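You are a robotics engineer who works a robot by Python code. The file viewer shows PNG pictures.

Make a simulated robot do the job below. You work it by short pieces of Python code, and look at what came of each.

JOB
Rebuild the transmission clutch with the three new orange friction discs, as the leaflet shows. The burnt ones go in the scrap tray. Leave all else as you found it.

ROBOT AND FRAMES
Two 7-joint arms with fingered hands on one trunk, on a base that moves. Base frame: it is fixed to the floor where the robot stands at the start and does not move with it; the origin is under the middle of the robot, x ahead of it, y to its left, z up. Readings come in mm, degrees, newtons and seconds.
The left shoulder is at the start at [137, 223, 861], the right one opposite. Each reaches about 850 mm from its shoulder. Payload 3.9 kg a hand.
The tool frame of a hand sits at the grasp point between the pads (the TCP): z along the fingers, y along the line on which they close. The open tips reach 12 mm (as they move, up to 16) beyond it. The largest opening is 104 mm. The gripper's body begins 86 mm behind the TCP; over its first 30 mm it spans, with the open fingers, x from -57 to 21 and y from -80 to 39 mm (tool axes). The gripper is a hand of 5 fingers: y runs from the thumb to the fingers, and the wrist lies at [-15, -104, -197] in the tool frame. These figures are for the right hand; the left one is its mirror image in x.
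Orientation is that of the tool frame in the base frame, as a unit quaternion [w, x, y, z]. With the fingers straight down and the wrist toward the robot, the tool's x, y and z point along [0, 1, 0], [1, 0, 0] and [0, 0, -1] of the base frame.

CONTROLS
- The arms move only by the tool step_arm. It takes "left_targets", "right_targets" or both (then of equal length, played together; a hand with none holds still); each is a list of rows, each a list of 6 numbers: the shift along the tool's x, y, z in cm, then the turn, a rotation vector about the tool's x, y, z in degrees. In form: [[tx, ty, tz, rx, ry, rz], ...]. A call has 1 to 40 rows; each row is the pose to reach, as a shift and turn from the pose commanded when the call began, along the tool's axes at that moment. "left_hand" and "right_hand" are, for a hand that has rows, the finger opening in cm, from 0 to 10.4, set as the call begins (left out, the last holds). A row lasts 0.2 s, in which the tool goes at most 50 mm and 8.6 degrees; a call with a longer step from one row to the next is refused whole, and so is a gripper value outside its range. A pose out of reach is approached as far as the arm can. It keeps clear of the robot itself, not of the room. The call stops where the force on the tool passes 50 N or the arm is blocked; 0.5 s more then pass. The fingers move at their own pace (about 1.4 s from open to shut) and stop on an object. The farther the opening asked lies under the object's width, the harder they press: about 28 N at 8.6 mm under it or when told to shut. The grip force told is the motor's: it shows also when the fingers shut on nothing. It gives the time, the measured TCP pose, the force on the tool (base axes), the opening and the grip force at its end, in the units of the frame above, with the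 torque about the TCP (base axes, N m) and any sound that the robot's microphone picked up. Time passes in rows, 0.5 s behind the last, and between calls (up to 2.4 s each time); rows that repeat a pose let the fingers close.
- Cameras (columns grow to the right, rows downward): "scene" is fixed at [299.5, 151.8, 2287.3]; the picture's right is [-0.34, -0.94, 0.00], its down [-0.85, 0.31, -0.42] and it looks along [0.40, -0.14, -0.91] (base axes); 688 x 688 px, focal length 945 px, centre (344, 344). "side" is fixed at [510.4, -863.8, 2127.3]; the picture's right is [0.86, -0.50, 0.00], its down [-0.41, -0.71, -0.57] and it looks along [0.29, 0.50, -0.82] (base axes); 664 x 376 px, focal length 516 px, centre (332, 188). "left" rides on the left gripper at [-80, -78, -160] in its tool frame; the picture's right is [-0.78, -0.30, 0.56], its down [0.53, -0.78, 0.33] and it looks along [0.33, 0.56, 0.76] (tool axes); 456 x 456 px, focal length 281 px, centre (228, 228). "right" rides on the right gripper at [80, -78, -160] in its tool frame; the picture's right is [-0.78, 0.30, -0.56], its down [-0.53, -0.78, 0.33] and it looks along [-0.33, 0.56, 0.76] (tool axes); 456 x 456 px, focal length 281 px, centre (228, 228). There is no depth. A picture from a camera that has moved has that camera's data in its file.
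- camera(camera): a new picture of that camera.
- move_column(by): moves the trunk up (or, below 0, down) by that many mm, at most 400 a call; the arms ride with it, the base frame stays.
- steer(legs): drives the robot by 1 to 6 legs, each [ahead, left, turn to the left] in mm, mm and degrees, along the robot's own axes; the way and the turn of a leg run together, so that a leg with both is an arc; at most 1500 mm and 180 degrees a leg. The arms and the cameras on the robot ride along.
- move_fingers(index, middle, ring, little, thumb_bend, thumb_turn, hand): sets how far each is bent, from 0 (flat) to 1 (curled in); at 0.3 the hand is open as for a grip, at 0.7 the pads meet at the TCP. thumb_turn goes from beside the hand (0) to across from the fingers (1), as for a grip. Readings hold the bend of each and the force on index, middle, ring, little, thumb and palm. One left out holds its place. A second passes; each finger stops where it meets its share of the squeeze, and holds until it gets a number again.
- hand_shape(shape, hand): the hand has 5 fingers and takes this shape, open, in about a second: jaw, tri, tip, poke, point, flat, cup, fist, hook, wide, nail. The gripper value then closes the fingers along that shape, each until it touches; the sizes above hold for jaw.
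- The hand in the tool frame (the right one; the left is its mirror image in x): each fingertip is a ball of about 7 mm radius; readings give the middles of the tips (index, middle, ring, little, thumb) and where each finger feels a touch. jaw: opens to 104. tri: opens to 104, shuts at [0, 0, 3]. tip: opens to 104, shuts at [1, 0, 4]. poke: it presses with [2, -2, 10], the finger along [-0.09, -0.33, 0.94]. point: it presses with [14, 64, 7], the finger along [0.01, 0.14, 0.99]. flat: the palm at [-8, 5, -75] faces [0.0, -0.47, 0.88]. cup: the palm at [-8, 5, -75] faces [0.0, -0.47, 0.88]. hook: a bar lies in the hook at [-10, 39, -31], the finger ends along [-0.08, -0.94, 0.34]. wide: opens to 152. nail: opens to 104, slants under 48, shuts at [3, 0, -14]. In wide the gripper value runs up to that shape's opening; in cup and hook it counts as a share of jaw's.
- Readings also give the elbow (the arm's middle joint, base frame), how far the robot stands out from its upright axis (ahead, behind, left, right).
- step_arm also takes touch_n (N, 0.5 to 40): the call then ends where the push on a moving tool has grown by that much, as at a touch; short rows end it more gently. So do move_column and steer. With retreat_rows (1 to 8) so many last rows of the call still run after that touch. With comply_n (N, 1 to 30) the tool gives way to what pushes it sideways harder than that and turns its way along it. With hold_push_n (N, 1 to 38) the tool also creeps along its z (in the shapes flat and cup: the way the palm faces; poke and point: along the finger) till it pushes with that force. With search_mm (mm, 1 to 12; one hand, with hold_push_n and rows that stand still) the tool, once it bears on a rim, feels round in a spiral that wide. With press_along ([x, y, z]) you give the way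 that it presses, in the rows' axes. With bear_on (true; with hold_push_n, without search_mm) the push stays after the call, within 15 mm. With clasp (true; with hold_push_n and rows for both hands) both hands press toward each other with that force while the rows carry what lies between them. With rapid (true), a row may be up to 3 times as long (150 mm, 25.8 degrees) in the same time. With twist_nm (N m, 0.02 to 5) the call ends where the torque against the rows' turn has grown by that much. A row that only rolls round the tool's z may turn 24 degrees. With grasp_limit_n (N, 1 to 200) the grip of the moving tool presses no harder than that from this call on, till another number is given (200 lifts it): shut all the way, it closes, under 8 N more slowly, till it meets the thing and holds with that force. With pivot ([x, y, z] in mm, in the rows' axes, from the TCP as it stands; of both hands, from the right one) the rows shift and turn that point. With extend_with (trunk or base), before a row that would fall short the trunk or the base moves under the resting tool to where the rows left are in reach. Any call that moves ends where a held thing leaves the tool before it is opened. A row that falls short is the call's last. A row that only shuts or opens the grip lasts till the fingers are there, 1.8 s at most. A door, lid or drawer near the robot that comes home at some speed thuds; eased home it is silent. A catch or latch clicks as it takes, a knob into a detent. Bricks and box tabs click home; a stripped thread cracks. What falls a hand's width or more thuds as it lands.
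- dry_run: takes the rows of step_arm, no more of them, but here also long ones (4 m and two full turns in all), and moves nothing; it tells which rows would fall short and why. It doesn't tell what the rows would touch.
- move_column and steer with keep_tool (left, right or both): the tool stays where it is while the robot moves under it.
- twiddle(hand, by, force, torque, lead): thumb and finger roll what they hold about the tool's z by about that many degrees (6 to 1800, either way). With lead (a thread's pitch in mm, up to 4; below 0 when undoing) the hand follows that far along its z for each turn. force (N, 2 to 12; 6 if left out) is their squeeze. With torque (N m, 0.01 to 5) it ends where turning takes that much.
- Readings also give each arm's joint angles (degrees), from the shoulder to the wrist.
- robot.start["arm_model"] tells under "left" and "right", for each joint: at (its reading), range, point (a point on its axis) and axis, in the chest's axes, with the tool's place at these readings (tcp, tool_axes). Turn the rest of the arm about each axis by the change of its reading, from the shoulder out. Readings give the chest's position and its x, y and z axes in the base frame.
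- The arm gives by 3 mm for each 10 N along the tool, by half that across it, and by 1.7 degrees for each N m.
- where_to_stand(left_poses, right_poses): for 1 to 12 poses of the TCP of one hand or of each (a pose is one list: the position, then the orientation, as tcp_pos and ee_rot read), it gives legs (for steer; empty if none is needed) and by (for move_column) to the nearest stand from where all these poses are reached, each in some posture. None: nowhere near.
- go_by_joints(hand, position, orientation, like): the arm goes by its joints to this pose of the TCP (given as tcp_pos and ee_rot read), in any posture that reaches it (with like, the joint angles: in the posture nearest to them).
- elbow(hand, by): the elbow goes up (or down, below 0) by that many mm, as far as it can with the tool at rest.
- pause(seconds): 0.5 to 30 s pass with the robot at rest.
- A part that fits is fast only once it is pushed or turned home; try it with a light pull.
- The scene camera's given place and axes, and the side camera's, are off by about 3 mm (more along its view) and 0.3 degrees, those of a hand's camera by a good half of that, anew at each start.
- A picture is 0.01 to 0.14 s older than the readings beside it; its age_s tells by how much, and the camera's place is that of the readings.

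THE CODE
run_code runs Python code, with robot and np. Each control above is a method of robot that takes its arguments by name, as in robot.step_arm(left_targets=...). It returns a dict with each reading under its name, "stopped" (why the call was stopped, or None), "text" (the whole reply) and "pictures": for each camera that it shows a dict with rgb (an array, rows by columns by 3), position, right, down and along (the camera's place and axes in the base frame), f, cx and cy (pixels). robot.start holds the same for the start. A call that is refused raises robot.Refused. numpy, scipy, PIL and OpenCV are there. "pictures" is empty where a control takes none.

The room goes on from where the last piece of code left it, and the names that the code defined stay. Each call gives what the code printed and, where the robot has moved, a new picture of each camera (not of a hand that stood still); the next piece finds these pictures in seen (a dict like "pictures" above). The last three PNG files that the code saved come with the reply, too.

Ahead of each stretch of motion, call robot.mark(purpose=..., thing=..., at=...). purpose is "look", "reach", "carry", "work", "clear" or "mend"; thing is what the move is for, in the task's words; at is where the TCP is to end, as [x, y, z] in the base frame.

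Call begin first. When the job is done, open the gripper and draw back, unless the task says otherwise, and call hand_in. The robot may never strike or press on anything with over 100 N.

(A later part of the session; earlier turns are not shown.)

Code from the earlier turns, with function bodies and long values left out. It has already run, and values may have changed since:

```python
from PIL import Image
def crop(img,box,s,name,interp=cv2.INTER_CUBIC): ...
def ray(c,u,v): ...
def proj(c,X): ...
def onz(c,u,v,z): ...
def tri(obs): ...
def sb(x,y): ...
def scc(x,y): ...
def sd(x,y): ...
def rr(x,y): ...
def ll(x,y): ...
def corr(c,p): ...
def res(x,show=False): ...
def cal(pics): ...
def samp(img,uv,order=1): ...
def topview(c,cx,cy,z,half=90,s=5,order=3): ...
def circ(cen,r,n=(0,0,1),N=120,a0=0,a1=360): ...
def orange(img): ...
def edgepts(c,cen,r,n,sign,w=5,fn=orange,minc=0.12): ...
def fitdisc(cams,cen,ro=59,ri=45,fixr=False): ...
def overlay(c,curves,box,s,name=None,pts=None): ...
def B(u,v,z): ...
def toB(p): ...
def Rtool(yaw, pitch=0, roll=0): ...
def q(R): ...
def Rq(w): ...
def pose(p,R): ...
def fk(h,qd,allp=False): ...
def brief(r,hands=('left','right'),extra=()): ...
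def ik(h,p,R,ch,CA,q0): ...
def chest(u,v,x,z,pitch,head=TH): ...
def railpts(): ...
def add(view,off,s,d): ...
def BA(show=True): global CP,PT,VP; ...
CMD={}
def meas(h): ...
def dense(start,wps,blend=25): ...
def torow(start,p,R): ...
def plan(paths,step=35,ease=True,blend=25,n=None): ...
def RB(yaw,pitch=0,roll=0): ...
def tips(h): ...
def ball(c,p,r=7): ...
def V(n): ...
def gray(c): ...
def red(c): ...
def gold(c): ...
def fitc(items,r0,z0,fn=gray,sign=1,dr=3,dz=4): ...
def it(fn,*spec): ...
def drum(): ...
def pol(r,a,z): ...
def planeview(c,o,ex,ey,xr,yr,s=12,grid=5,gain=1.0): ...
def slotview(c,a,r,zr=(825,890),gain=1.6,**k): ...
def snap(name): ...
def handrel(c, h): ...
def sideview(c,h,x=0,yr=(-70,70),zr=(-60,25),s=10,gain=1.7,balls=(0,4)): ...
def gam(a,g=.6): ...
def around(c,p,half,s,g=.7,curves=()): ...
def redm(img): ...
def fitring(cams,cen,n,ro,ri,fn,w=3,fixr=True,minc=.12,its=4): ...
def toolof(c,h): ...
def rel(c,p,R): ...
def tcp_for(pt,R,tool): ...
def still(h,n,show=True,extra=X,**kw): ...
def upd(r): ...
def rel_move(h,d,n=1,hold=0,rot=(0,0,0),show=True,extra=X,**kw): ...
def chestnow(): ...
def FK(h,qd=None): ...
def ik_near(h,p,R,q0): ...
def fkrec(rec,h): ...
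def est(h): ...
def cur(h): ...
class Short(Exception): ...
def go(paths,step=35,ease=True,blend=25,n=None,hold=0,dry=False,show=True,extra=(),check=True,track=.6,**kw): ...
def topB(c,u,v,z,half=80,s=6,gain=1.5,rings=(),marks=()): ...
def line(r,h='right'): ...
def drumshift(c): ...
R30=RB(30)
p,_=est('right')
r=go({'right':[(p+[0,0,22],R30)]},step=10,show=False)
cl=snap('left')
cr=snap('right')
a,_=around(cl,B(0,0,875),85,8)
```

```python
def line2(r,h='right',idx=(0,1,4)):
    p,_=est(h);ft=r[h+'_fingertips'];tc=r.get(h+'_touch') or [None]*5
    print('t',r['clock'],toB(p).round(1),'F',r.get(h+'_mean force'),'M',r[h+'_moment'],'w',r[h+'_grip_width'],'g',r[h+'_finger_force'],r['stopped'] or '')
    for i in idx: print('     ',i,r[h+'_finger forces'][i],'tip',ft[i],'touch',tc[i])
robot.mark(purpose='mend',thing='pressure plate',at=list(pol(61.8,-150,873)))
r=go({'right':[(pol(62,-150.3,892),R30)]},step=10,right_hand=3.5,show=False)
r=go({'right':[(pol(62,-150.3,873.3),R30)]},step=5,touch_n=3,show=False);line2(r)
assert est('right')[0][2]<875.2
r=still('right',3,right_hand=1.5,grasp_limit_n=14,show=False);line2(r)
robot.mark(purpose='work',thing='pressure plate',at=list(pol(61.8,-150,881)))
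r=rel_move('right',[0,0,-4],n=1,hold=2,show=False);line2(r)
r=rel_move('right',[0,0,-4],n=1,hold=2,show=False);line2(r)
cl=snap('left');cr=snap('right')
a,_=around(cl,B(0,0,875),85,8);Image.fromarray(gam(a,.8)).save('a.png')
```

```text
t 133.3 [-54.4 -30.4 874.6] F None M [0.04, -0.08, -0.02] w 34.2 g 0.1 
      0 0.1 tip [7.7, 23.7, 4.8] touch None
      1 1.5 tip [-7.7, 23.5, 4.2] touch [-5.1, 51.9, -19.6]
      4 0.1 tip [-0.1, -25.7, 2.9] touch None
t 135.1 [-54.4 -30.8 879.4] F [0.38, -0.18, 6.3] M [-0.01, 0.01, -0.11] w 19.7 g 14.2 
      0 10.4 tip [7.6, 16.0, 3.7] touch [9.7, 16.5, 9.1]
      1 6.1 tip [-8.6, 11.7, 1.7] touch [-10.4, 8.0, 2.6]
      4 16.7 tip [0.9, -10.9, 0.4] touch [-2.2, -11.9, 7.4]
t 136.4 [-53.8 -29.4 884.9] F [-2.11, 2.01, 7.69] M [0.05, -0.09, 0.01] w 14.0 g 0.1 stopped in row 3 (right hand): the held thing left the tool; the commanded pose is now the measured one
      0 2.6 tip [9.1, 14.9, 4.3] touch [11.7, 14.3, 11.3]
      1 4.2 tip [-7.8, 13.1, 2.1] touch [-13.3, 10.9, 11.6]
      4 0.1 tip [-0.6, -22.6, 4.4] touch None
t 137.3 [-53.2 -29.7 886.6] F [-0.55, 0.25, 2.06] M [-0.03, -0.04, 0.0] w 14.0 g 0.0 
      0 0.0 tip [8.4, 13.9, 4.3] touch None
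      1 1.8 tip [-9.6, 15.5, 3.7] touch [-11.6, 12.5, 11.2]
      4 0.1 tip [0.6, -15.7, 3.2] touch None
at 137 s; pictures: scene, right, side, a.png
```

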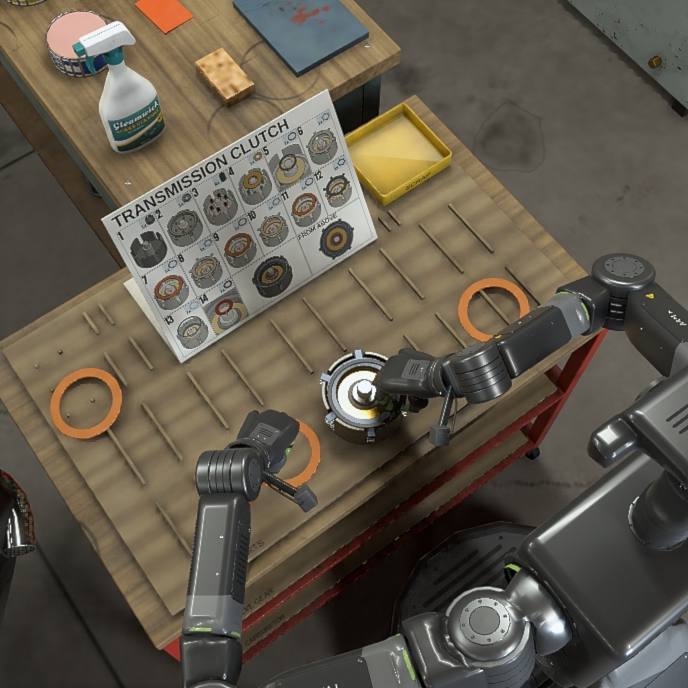

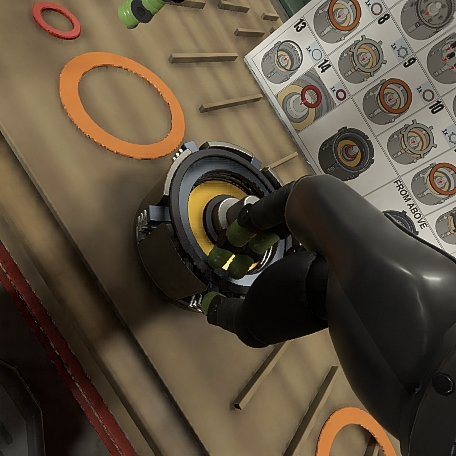

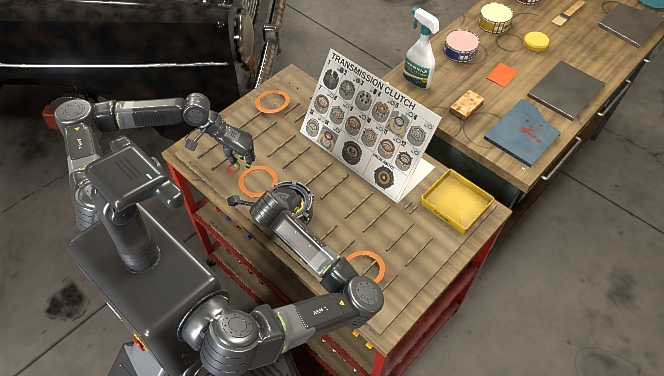

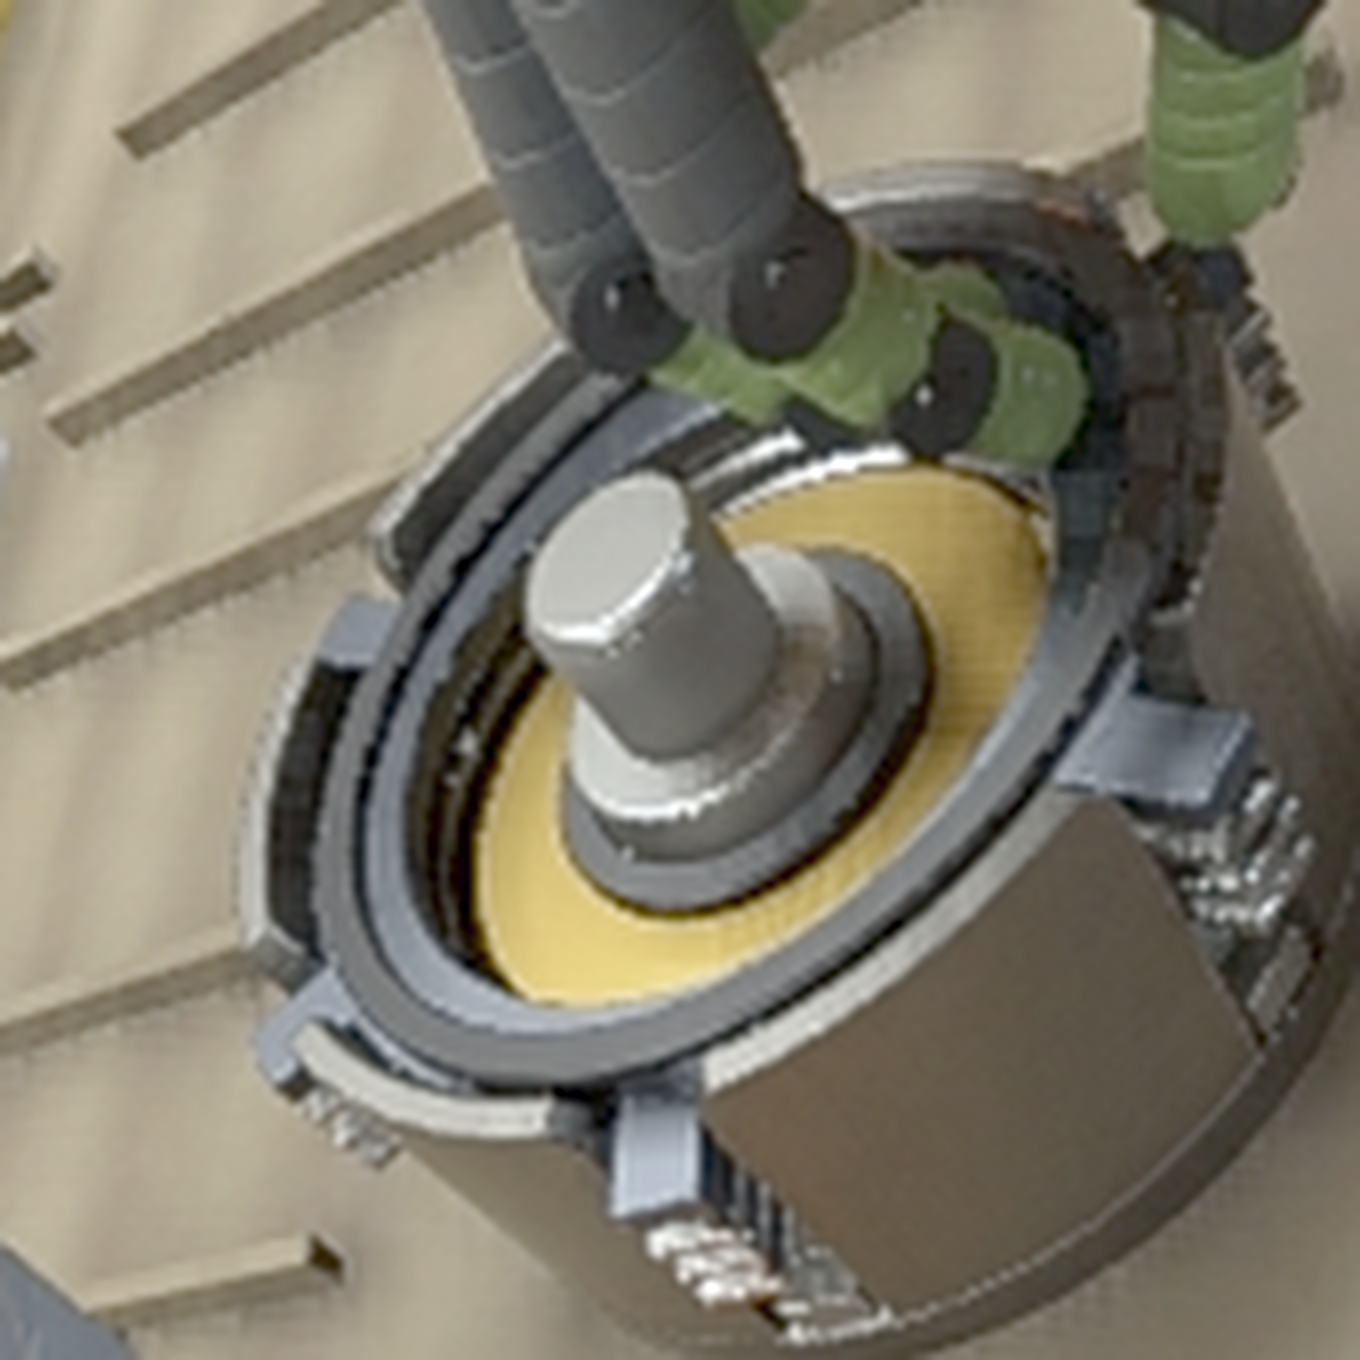

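```python
robot.mark(purpose='mend',thing='snap ring',at=list(pol(61.8,-150,915)))
p,_=est('right');CMD['right']=(p,R30)
r=go({'right':[(p+[0,0,28],R30)]},step=10,right_hand=2.4,show=False);line(r)
cl=snap('left');cr=snap('right')
a,_=around(cl,B(0,0,875),85,8);Image.fromarray(gam(a,.8)).save('a.png')
Image.fromarray(topB(cr,0,0,877,85,7,1.6,(55.5,61.5))).save('b.png')
Image.fromarray(topB(snap('scene'),0,0,877,85,7,1.2,(55.5,61.5))).save('c.png')
```

```text
[-54.8 -30.1 914. ] F None ff [0.0, 0.0, 0.0, 0.1, 0.1, 0.1] touch None None
at 139 s; pictures: scene, right, side, a.png, b.png, c.png
```

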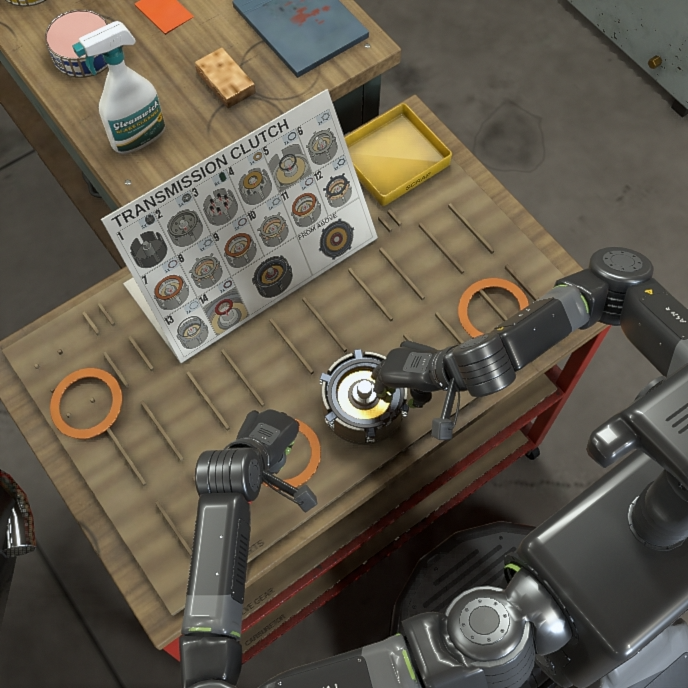

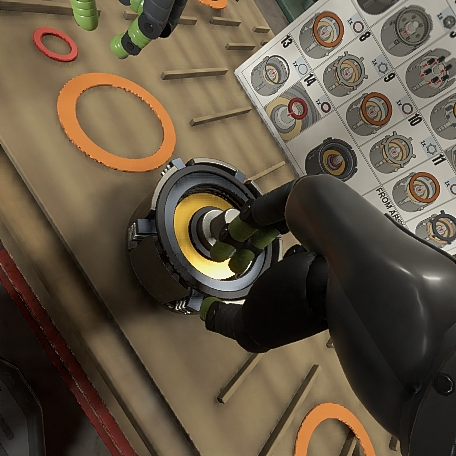

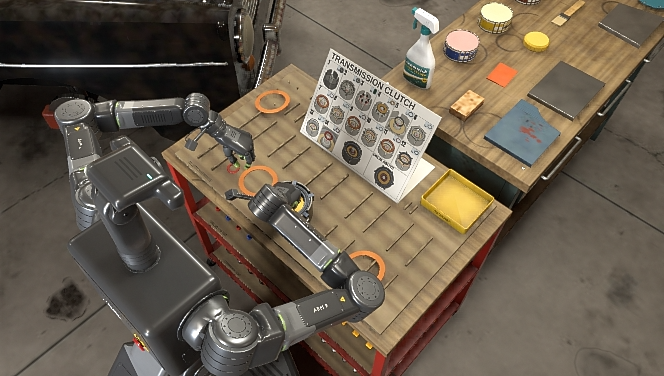

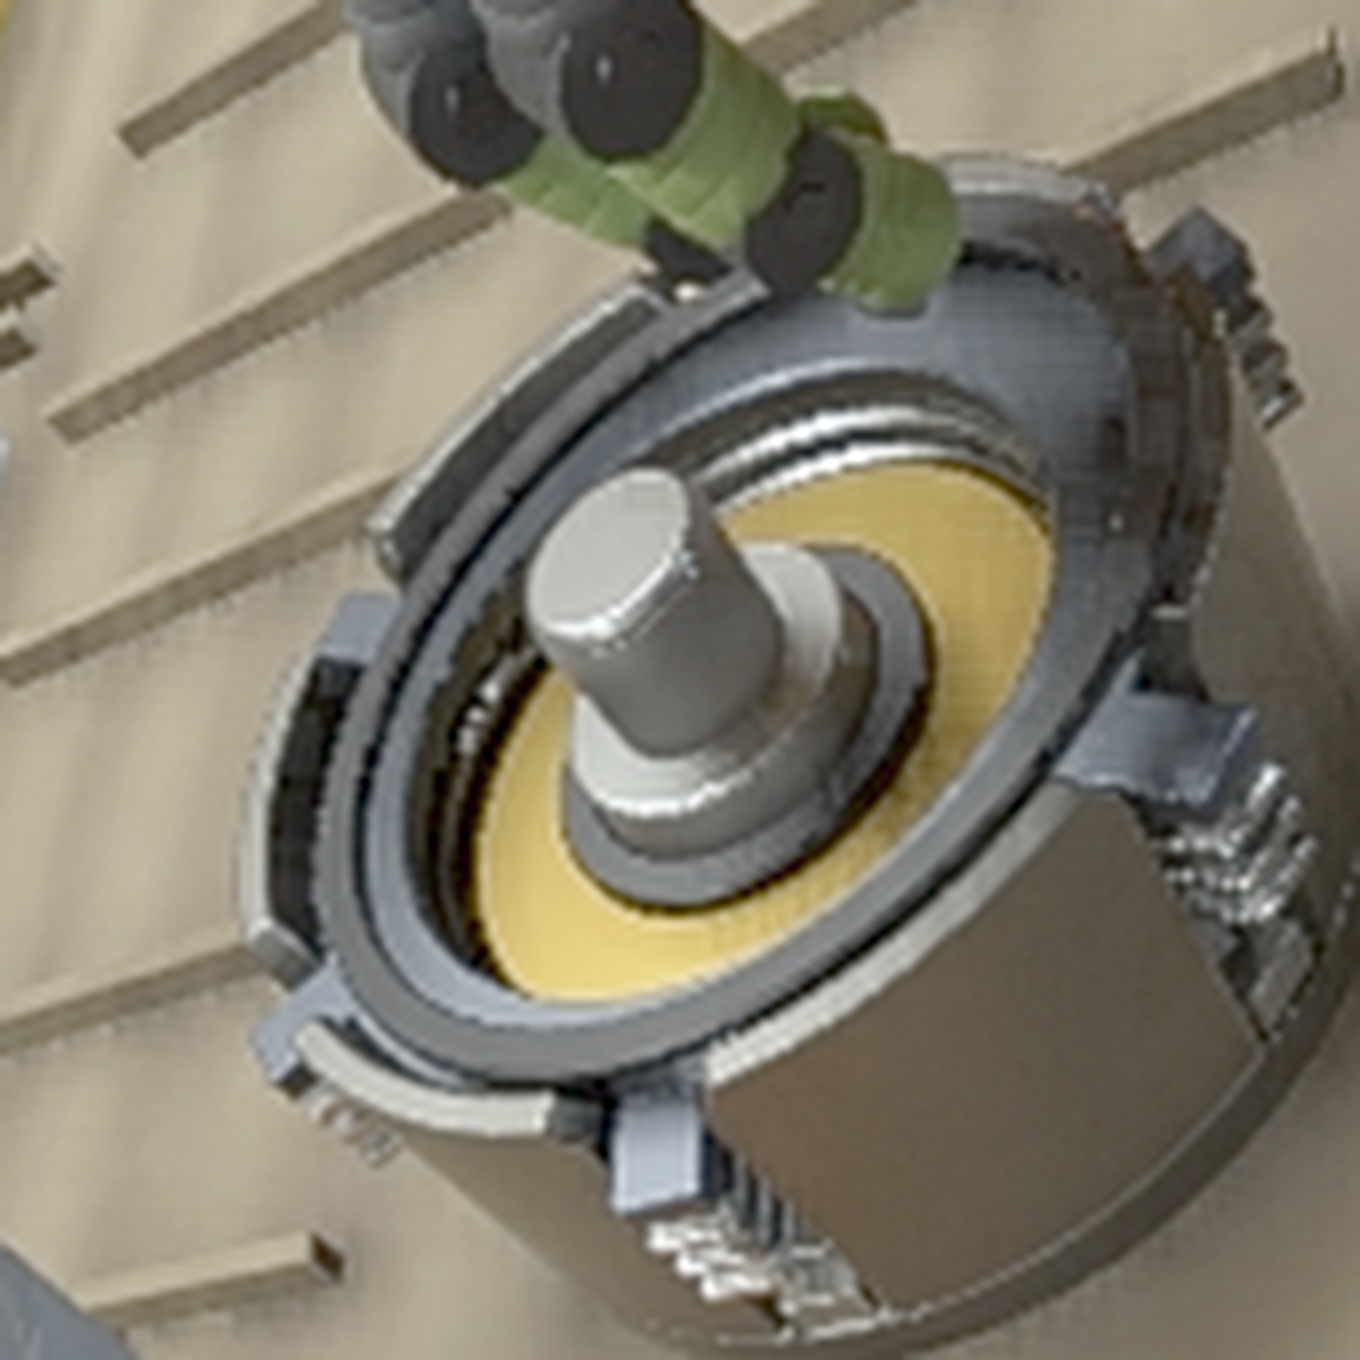

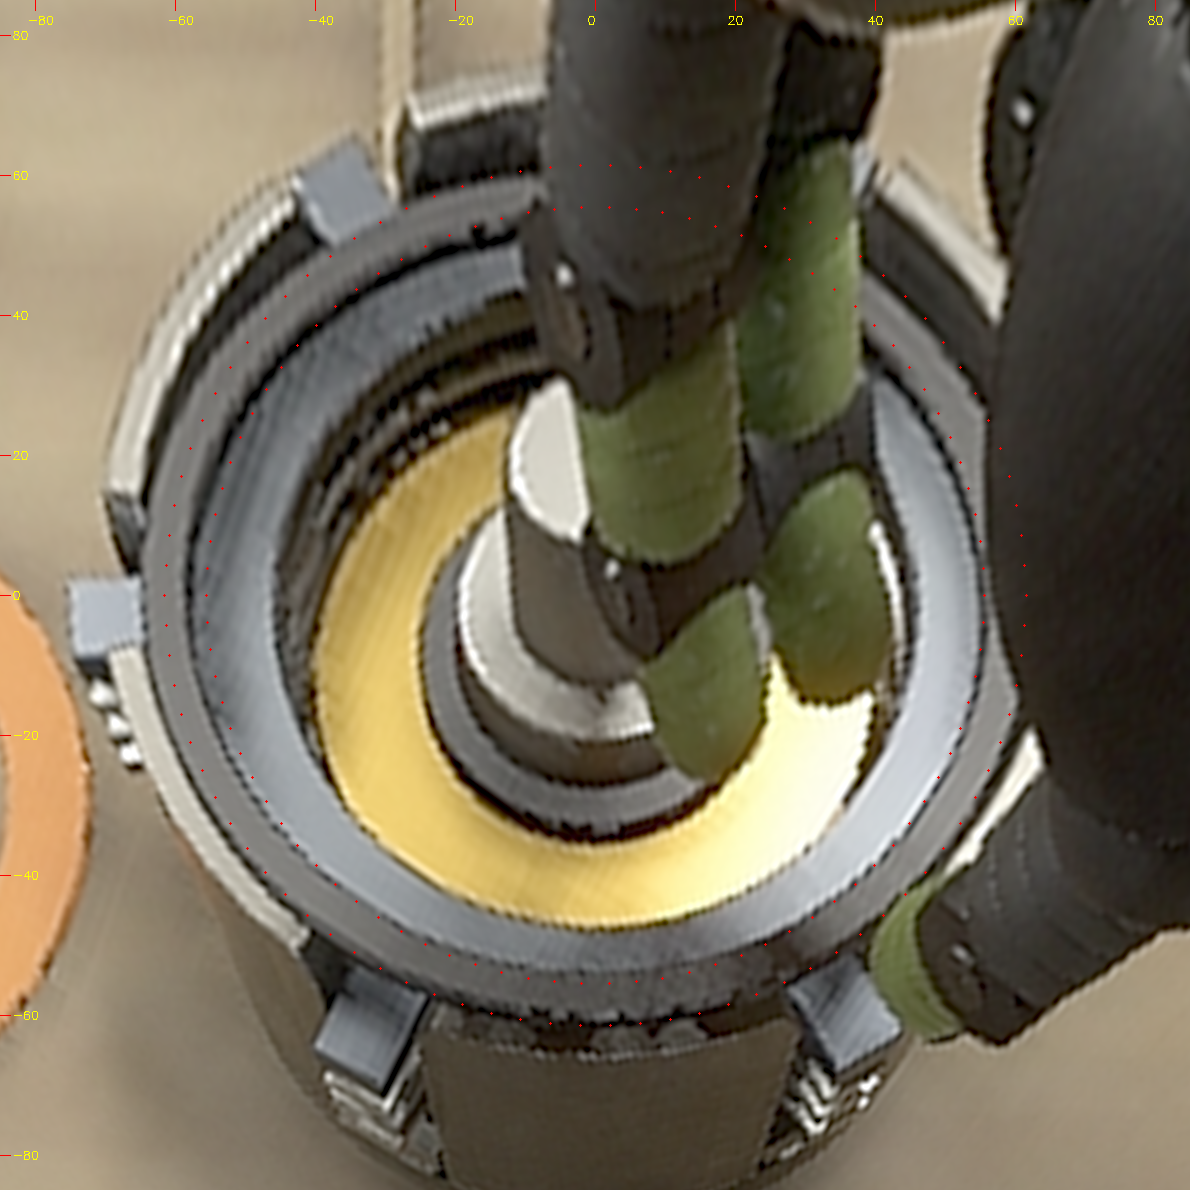

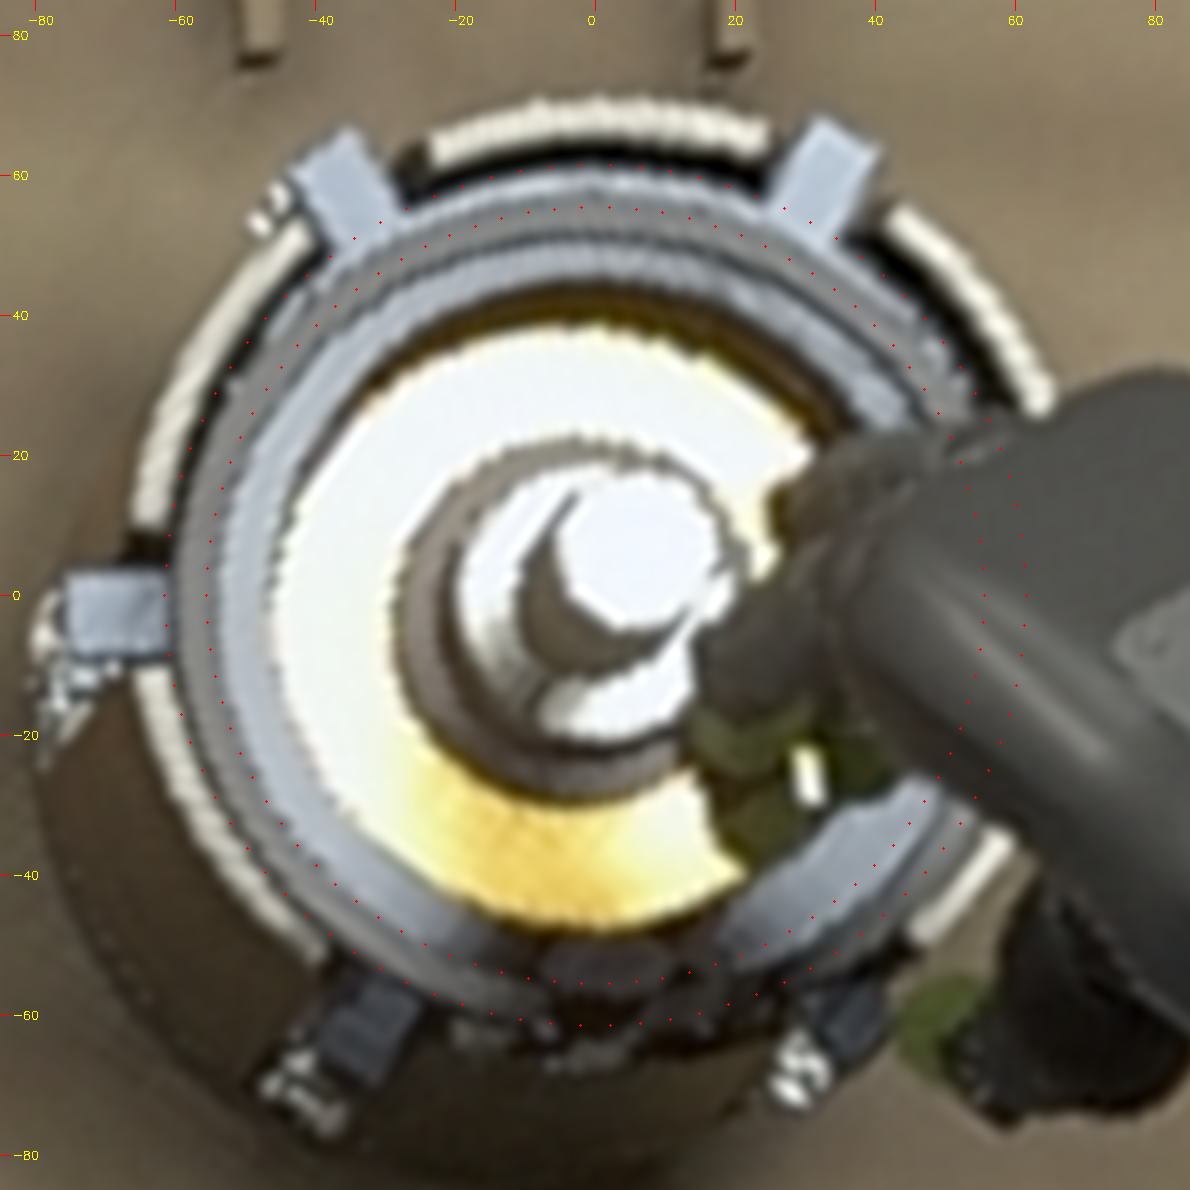

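```python
DC=np.array([0.3,-0.6]);DA=1.5
def dpol(r,a,z): return B(DC[0]+r*np.cos(np.radians(a+DA)),DC[1]+r*np.sin(np.radians(a+DA)),z)
robot.mark(purpose='mend',thing='pressure plate',at=list(dpol(62,-150,872)))
r=upd(robot.hand_shape(shape='tip',hand='right'))
Rg=RB(30+DA)
r=go({'right':[(dpol(62,-150,908),Rg)]},n=3,hold=2,right_hand=3.4,show=False)
r=go({'right':[(dpol(62,-150,884),Rg)]},step=8,touch_n=3,show=False);line2(r,idx=(0,4))
r=go({'right':[(dpol(62,-150,868),Rg)]},step=2,ease=False,touch_n=2.5,show=False);line2(r,idx=(0,4))
cl=snap('left');cr=snap('right');t=tips('right')
Image.fromarray(sideview(cl,'right',yr=(-55,75),zr=(-45,30))).save('a.png')
b=toB(pol(50,-150,0));Image.fromarray(topB(cr,b[0],b[1],873,45,10,2,(),t[[0,4]])).save('b.png')
```

```text
t 142.5 [-52.1 -33.5 883.1] F None M [0.0, 0.03, 0.01] w 32.9 g 0.1 
      0 0.0 tip [0.3, 23.8, 4.2] touch None
      4 0.0 tip [-0.3, -25.2, 3.3] touch None
t 144.7 [-52.7 -32.5 872.6] F None M [-0.02, -0.03, 0.02] w 32.5 g 0.1 stopped in row 8 (right hand): the force on the tool changed by as much as was asked; the commanded pose now lies on the row's line, as far along as the tool got
      0 0.6 tip [0.3, 23.8, 4.2] touch [2.6, 25.9, 11.8]
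      4 0.0 tip [-0.3, -25.2, 3.3] touch None
at 145 s; pictures: scene, right, side, a.png, b.png
```

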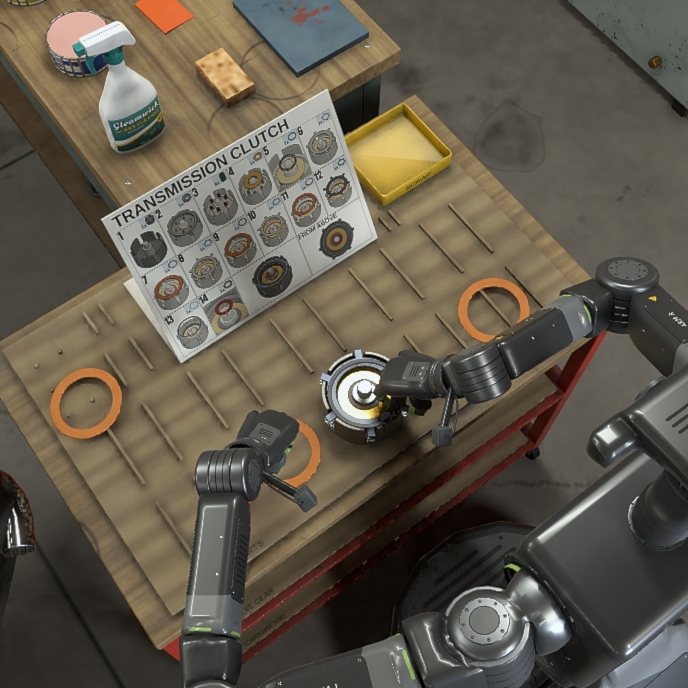

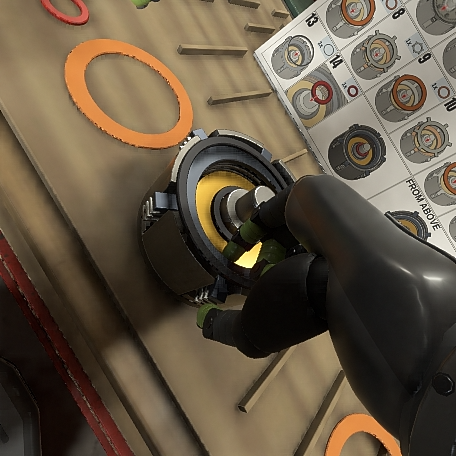

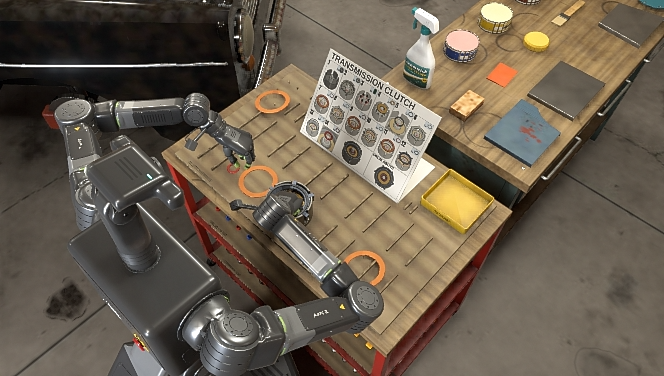

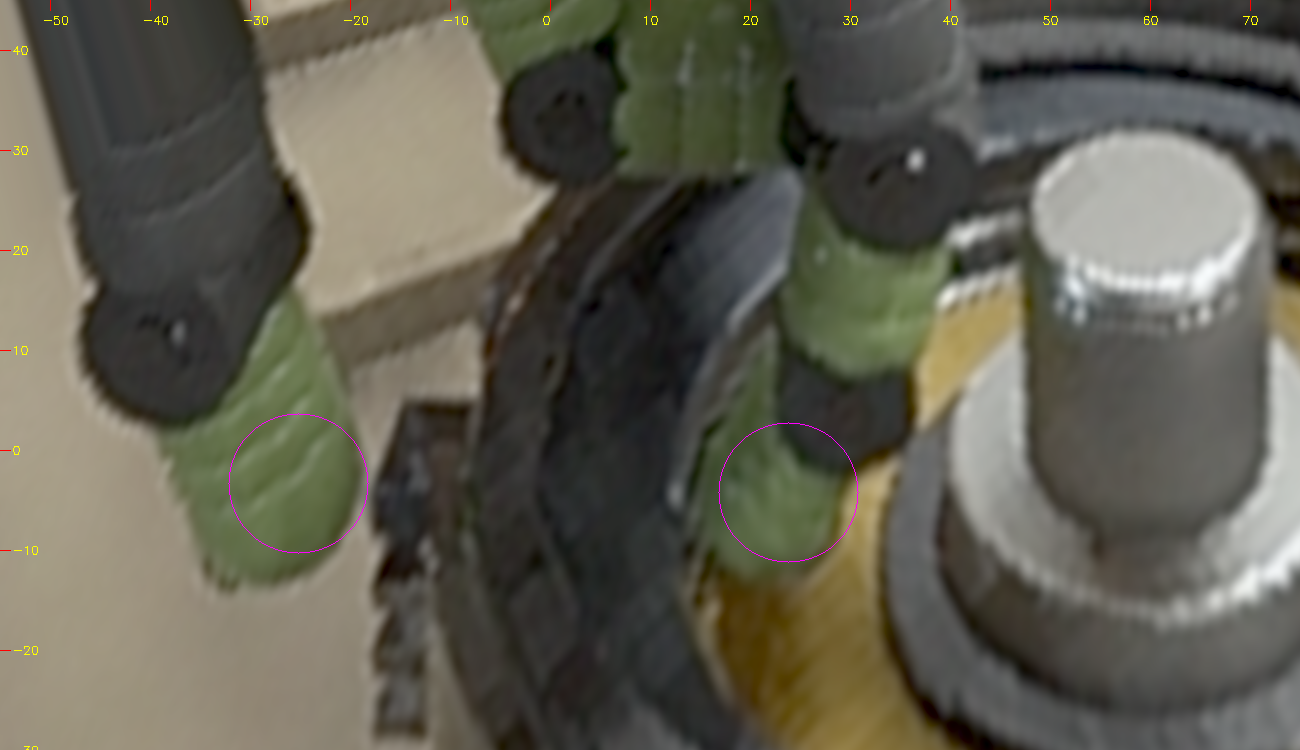

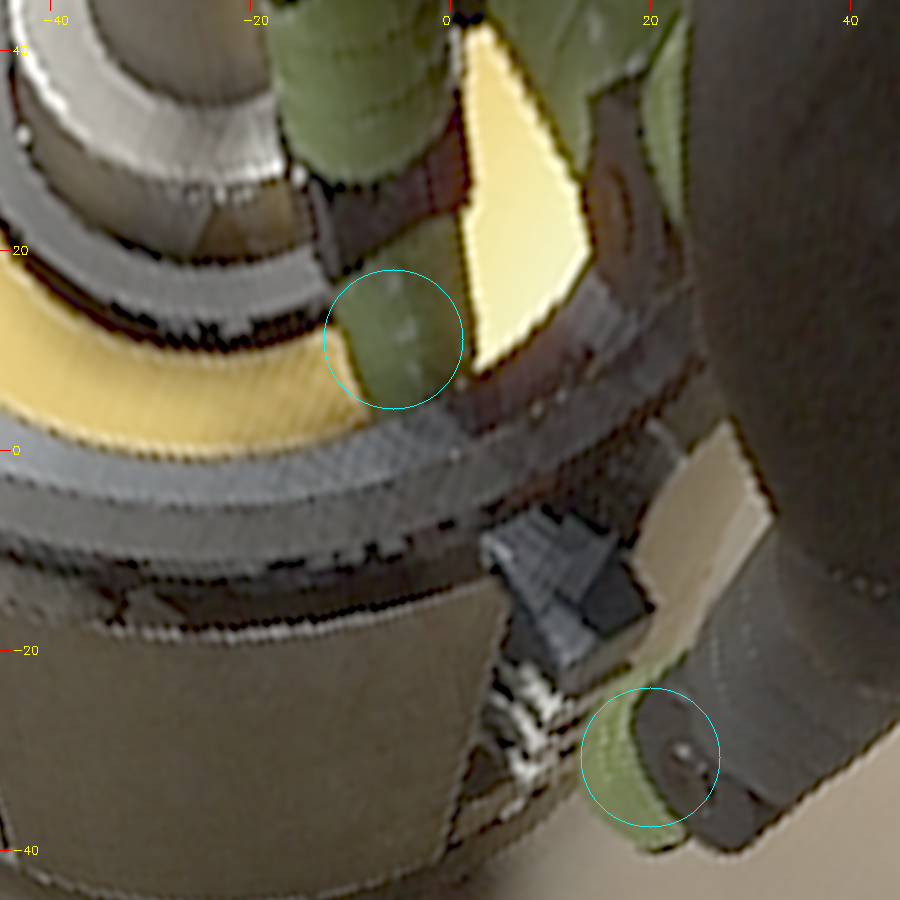

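```python
from PIL import Image
for n in ('left','right','scene'):
    c=snap(n)
    Image.fromarray(c['rgb']).resize((912,912),Image.LANCZOS).save(f'/tmp/v_{n}.png')
```

```text
at 145 s; pictures: v_left.png, v_right.png, v_scene.png
```

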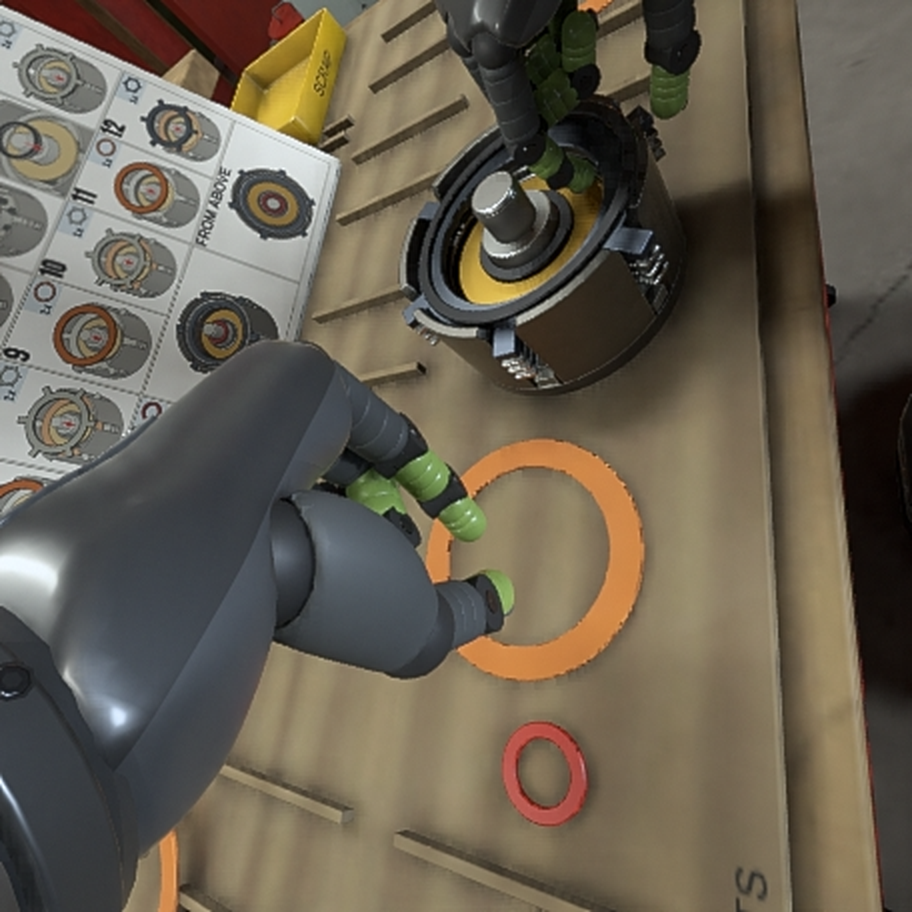

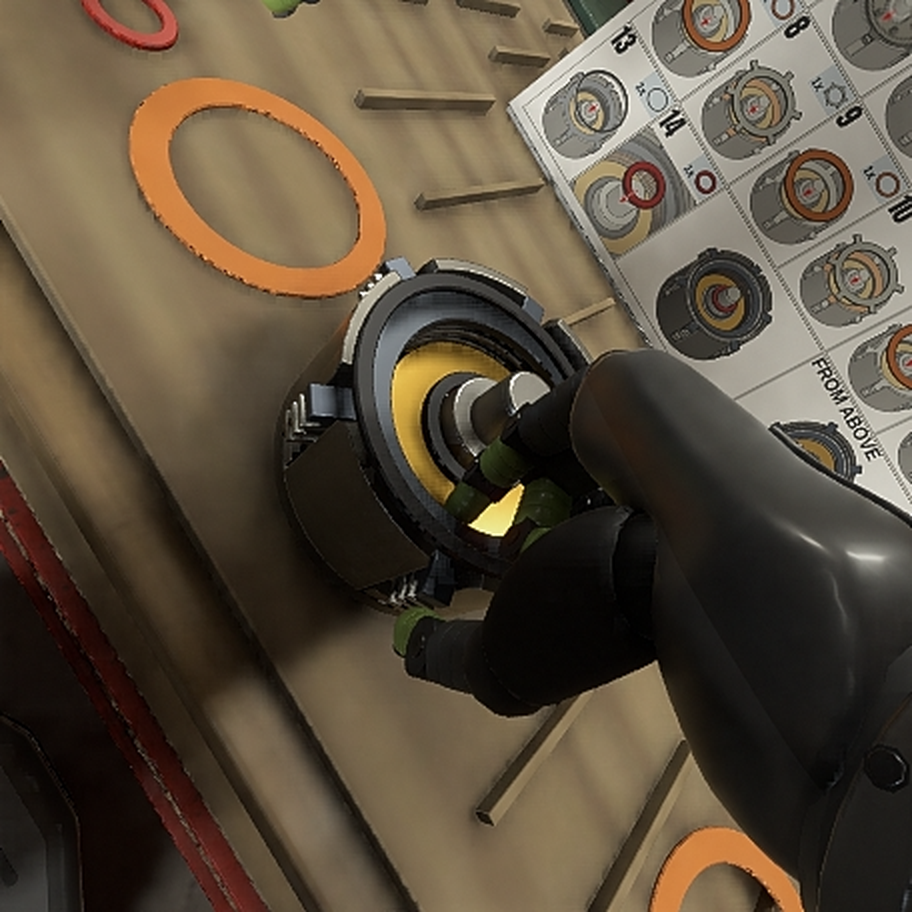

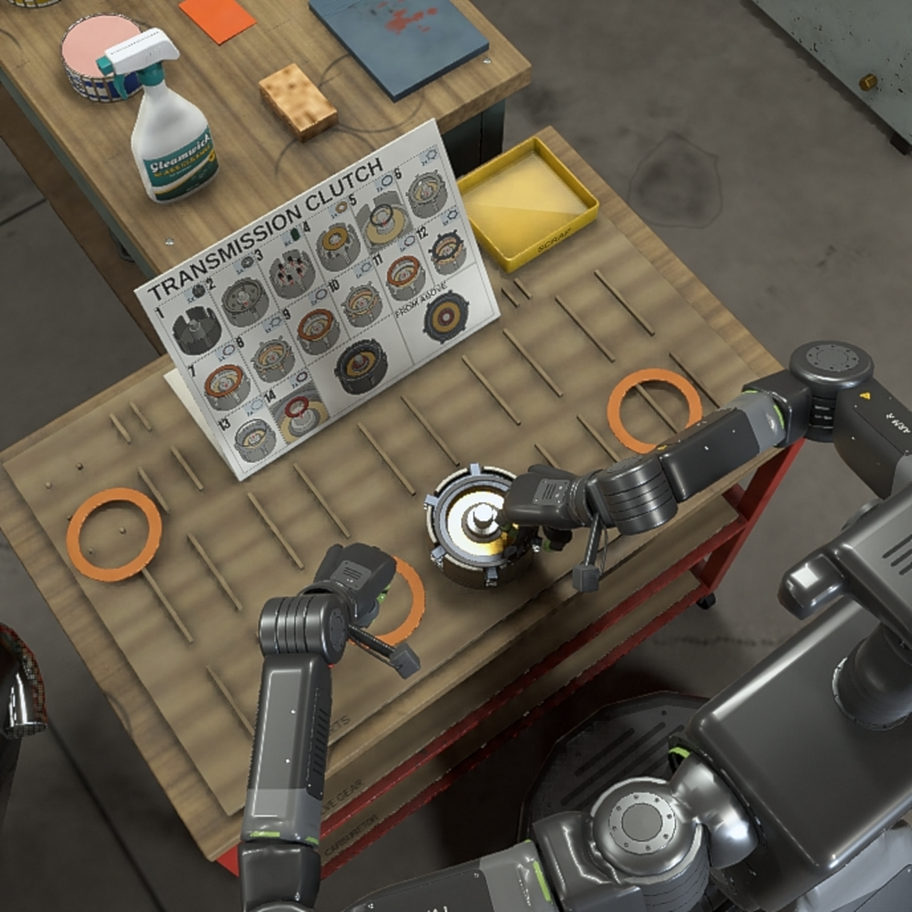

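```python
robot.mark(purpose='reach',thing='pressure plate',at=[float(x) for x in est('right')[0]])
r=rel_move('right',(0,0,-0.5),n=1,hold=6,right_hand=1.2,grasp_limit_n=11,show=False)
line2(r)
print(r['text'][:1500])
cl=snap('left');cr=snap('right')
p=dpol(60,-150,870)
a,_=around(cl,p,60,7);b,_=around(cr,p,60,7)
Image.fromarray(np.hstack([np.array(a),np.array(b)])).save('/tmp/a.png')
```

```text
t 146.7 [-52.3 -32.1 873.3] F [-0.09, 1.23, 2.63] M [0.01, 0.01, 0.05] w 20.0 g 11.1 
      0 11.4 tip [0.3, 16.5, 3.6] touch [0.0, 16.0, 4.1]
      1 0.1 tip [-7.8, -3.2, -58.8] touch None
      4 10.5 tip [-0.3, -16.3, 3.4] touch [0.5, -14.1, 3.0]
clock: 146.7
left_tcp_pos: [753.1, 82.1, 908.6]
left_ee_rot: [0.001, 0.918, 0.396, 0.003]
left_contact_force: [0.5, 0.3, -0.2]
left_mean force: [0.33, -0.08, -0.01]
left_moment: [0.01, 0.0, -0.01]
left_grip_width: 11.5
left_finger_force: 0.1
left_shape: tip
left_bend: [0.65, 0.93, 0.95, 0.96, 0.66, 1.0]
left_finger forces: [0.0, 0.0, 0.0, 0.0, 0.1, 0.0]
left_fingertips: [[-1.4, 13.0, 4.4], [8.5, -3.5, -46.9], [24.6, -6.7, -55.4], [36.7, -8.6, -61.4], [-0.5, -13.8, 2.7]]
left_joint angles: [71.7, 71.9, -74.0, 112.4, 97.4, -54.0, -25.8]
left_elbow: [400.2, 261.8, 1114.5]
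right_tcp_pos: [781.4, -125.0, 872.8]
right_ee_rot: [0.002, 0.363, 0.932, -0.004]
right_contact_force: [0.3, 1.9, 2.7]
right_mean force: [-0.09, 1.23, 2.63]
right_moment: [0.01, 0.01, 0.05]
right_grip_width: 20.0
right_finger_force: 11.1
right_shape: tip
right_bend: [0.62, 1.0, 1.0, 1.0, 0.63, 1.0]
right_finger forces: [11.4, 0.1, 0.1, 0.1, 10.5, 0.0]
right_fingertips: [[0.3, 16.5, 3.6], [-7.8, -3.2, -58.8], [-25.6, -5.9, -65.0], [-35.9, -5.4, -70.0], [-0.3, -16.3, 3.4]]
right_touch: [[0.0, 16.0, 4.1], -, -, -, [0.5, -14.1, 3.0]]
right_joint angles: [61.4, 19.2, -74.8, 117.8, 33.1, -86.7, 56.5]
right_elbow: [793.8, -498.3, 996.0]
right joints allow a turn about the tool's z of: [40.0, -220.0]
trunk travel left (down, up): [-273.0, 119.0]
robot x, y, heading: [421.2, -285.3, 16.8]
stands out: [490.0, 382.0, 601.0, 375.0]
chest position: [406.5, -286.7, 1158.1]
chest axes: [[0.9562, 0.288, -0.0529], [-0.2885, 0.9
at 147 s; pictures: scene, right, side, a.png
```

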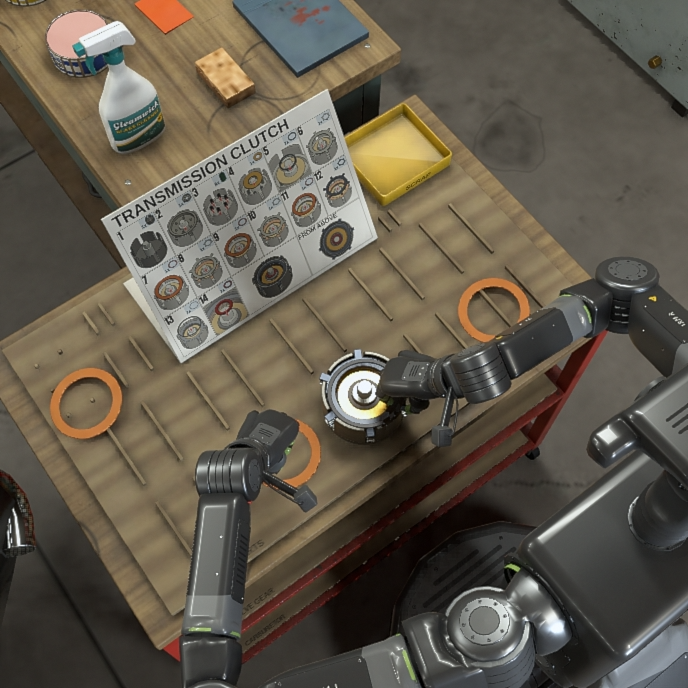

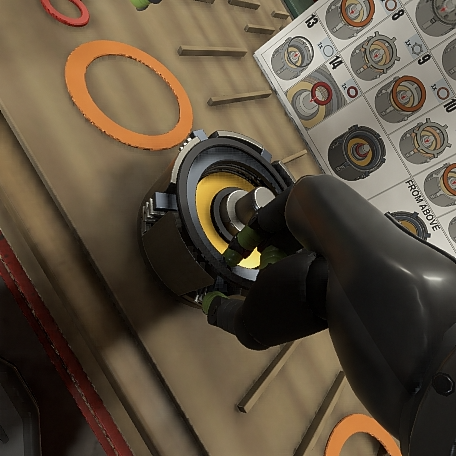

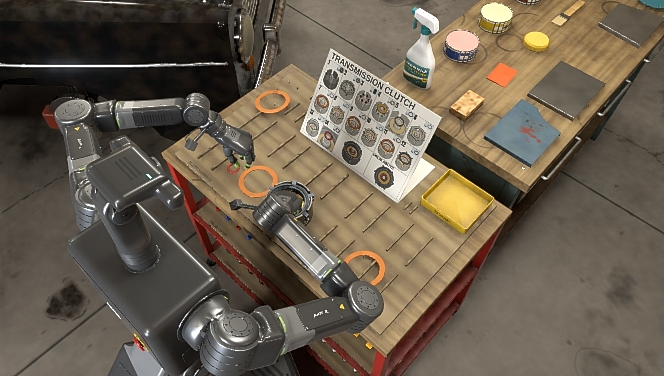

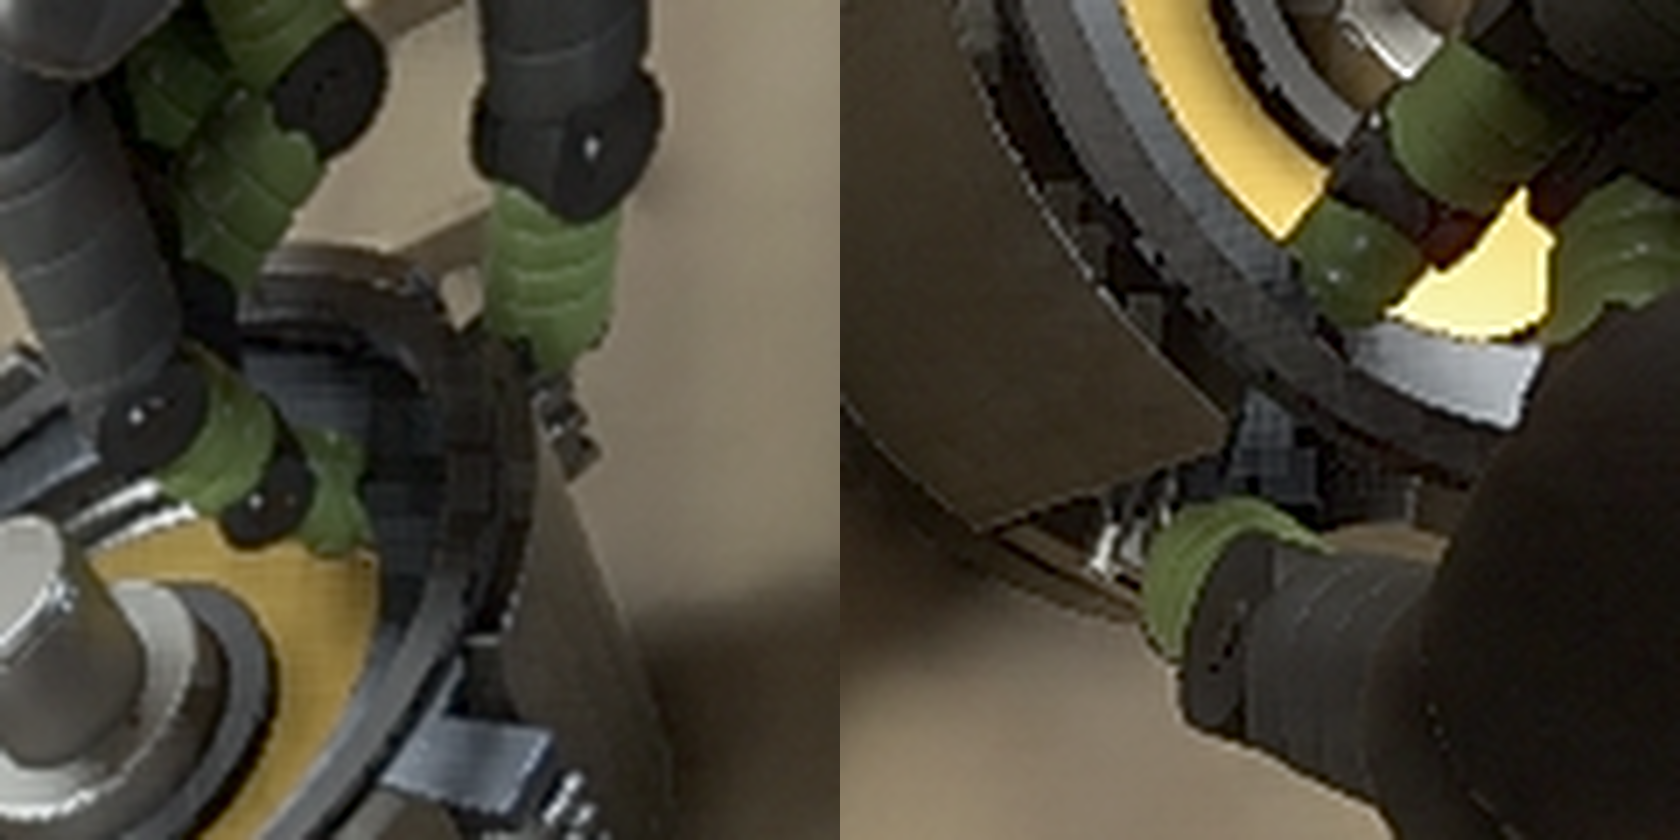

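```python
robot.mark(purpose='carry',thing='pressure plate',at=[float(x) for x in est('right')[0]+[0,0,8]])
r=rel_move('right',(0,0,-7),n=3,hold=2,show=False)
line2(r)
cl=snap('left');cr=snap('right')
p=dpol(0,-150,875)
a,_=around(cl,p,85,5);b,_=around(cr,p,85,5)
Image.fromarray(np.hstack([np.array(a),np.array(b)])).save('/tmp/a.png')
```

```text
t 147.8 [-52.6 -33.4 878. ] F [0.51, 0.38, -1.75] M [-0.04, 0.04, 0.01] w 20.0 g 10.7 
      0 9.6 tip [0.3, 16.5, 3.6] touch [0.2, 16.4, 3.2]
      1 0.1 tip [-7.7, -2.6, -58.9] touch None
      4 9.4 tip [-0.3, -16.3, 3.4] touch [-1.1, -14.0, 3.2]
at 148 s; pictures: scene, right, side, a.png
```

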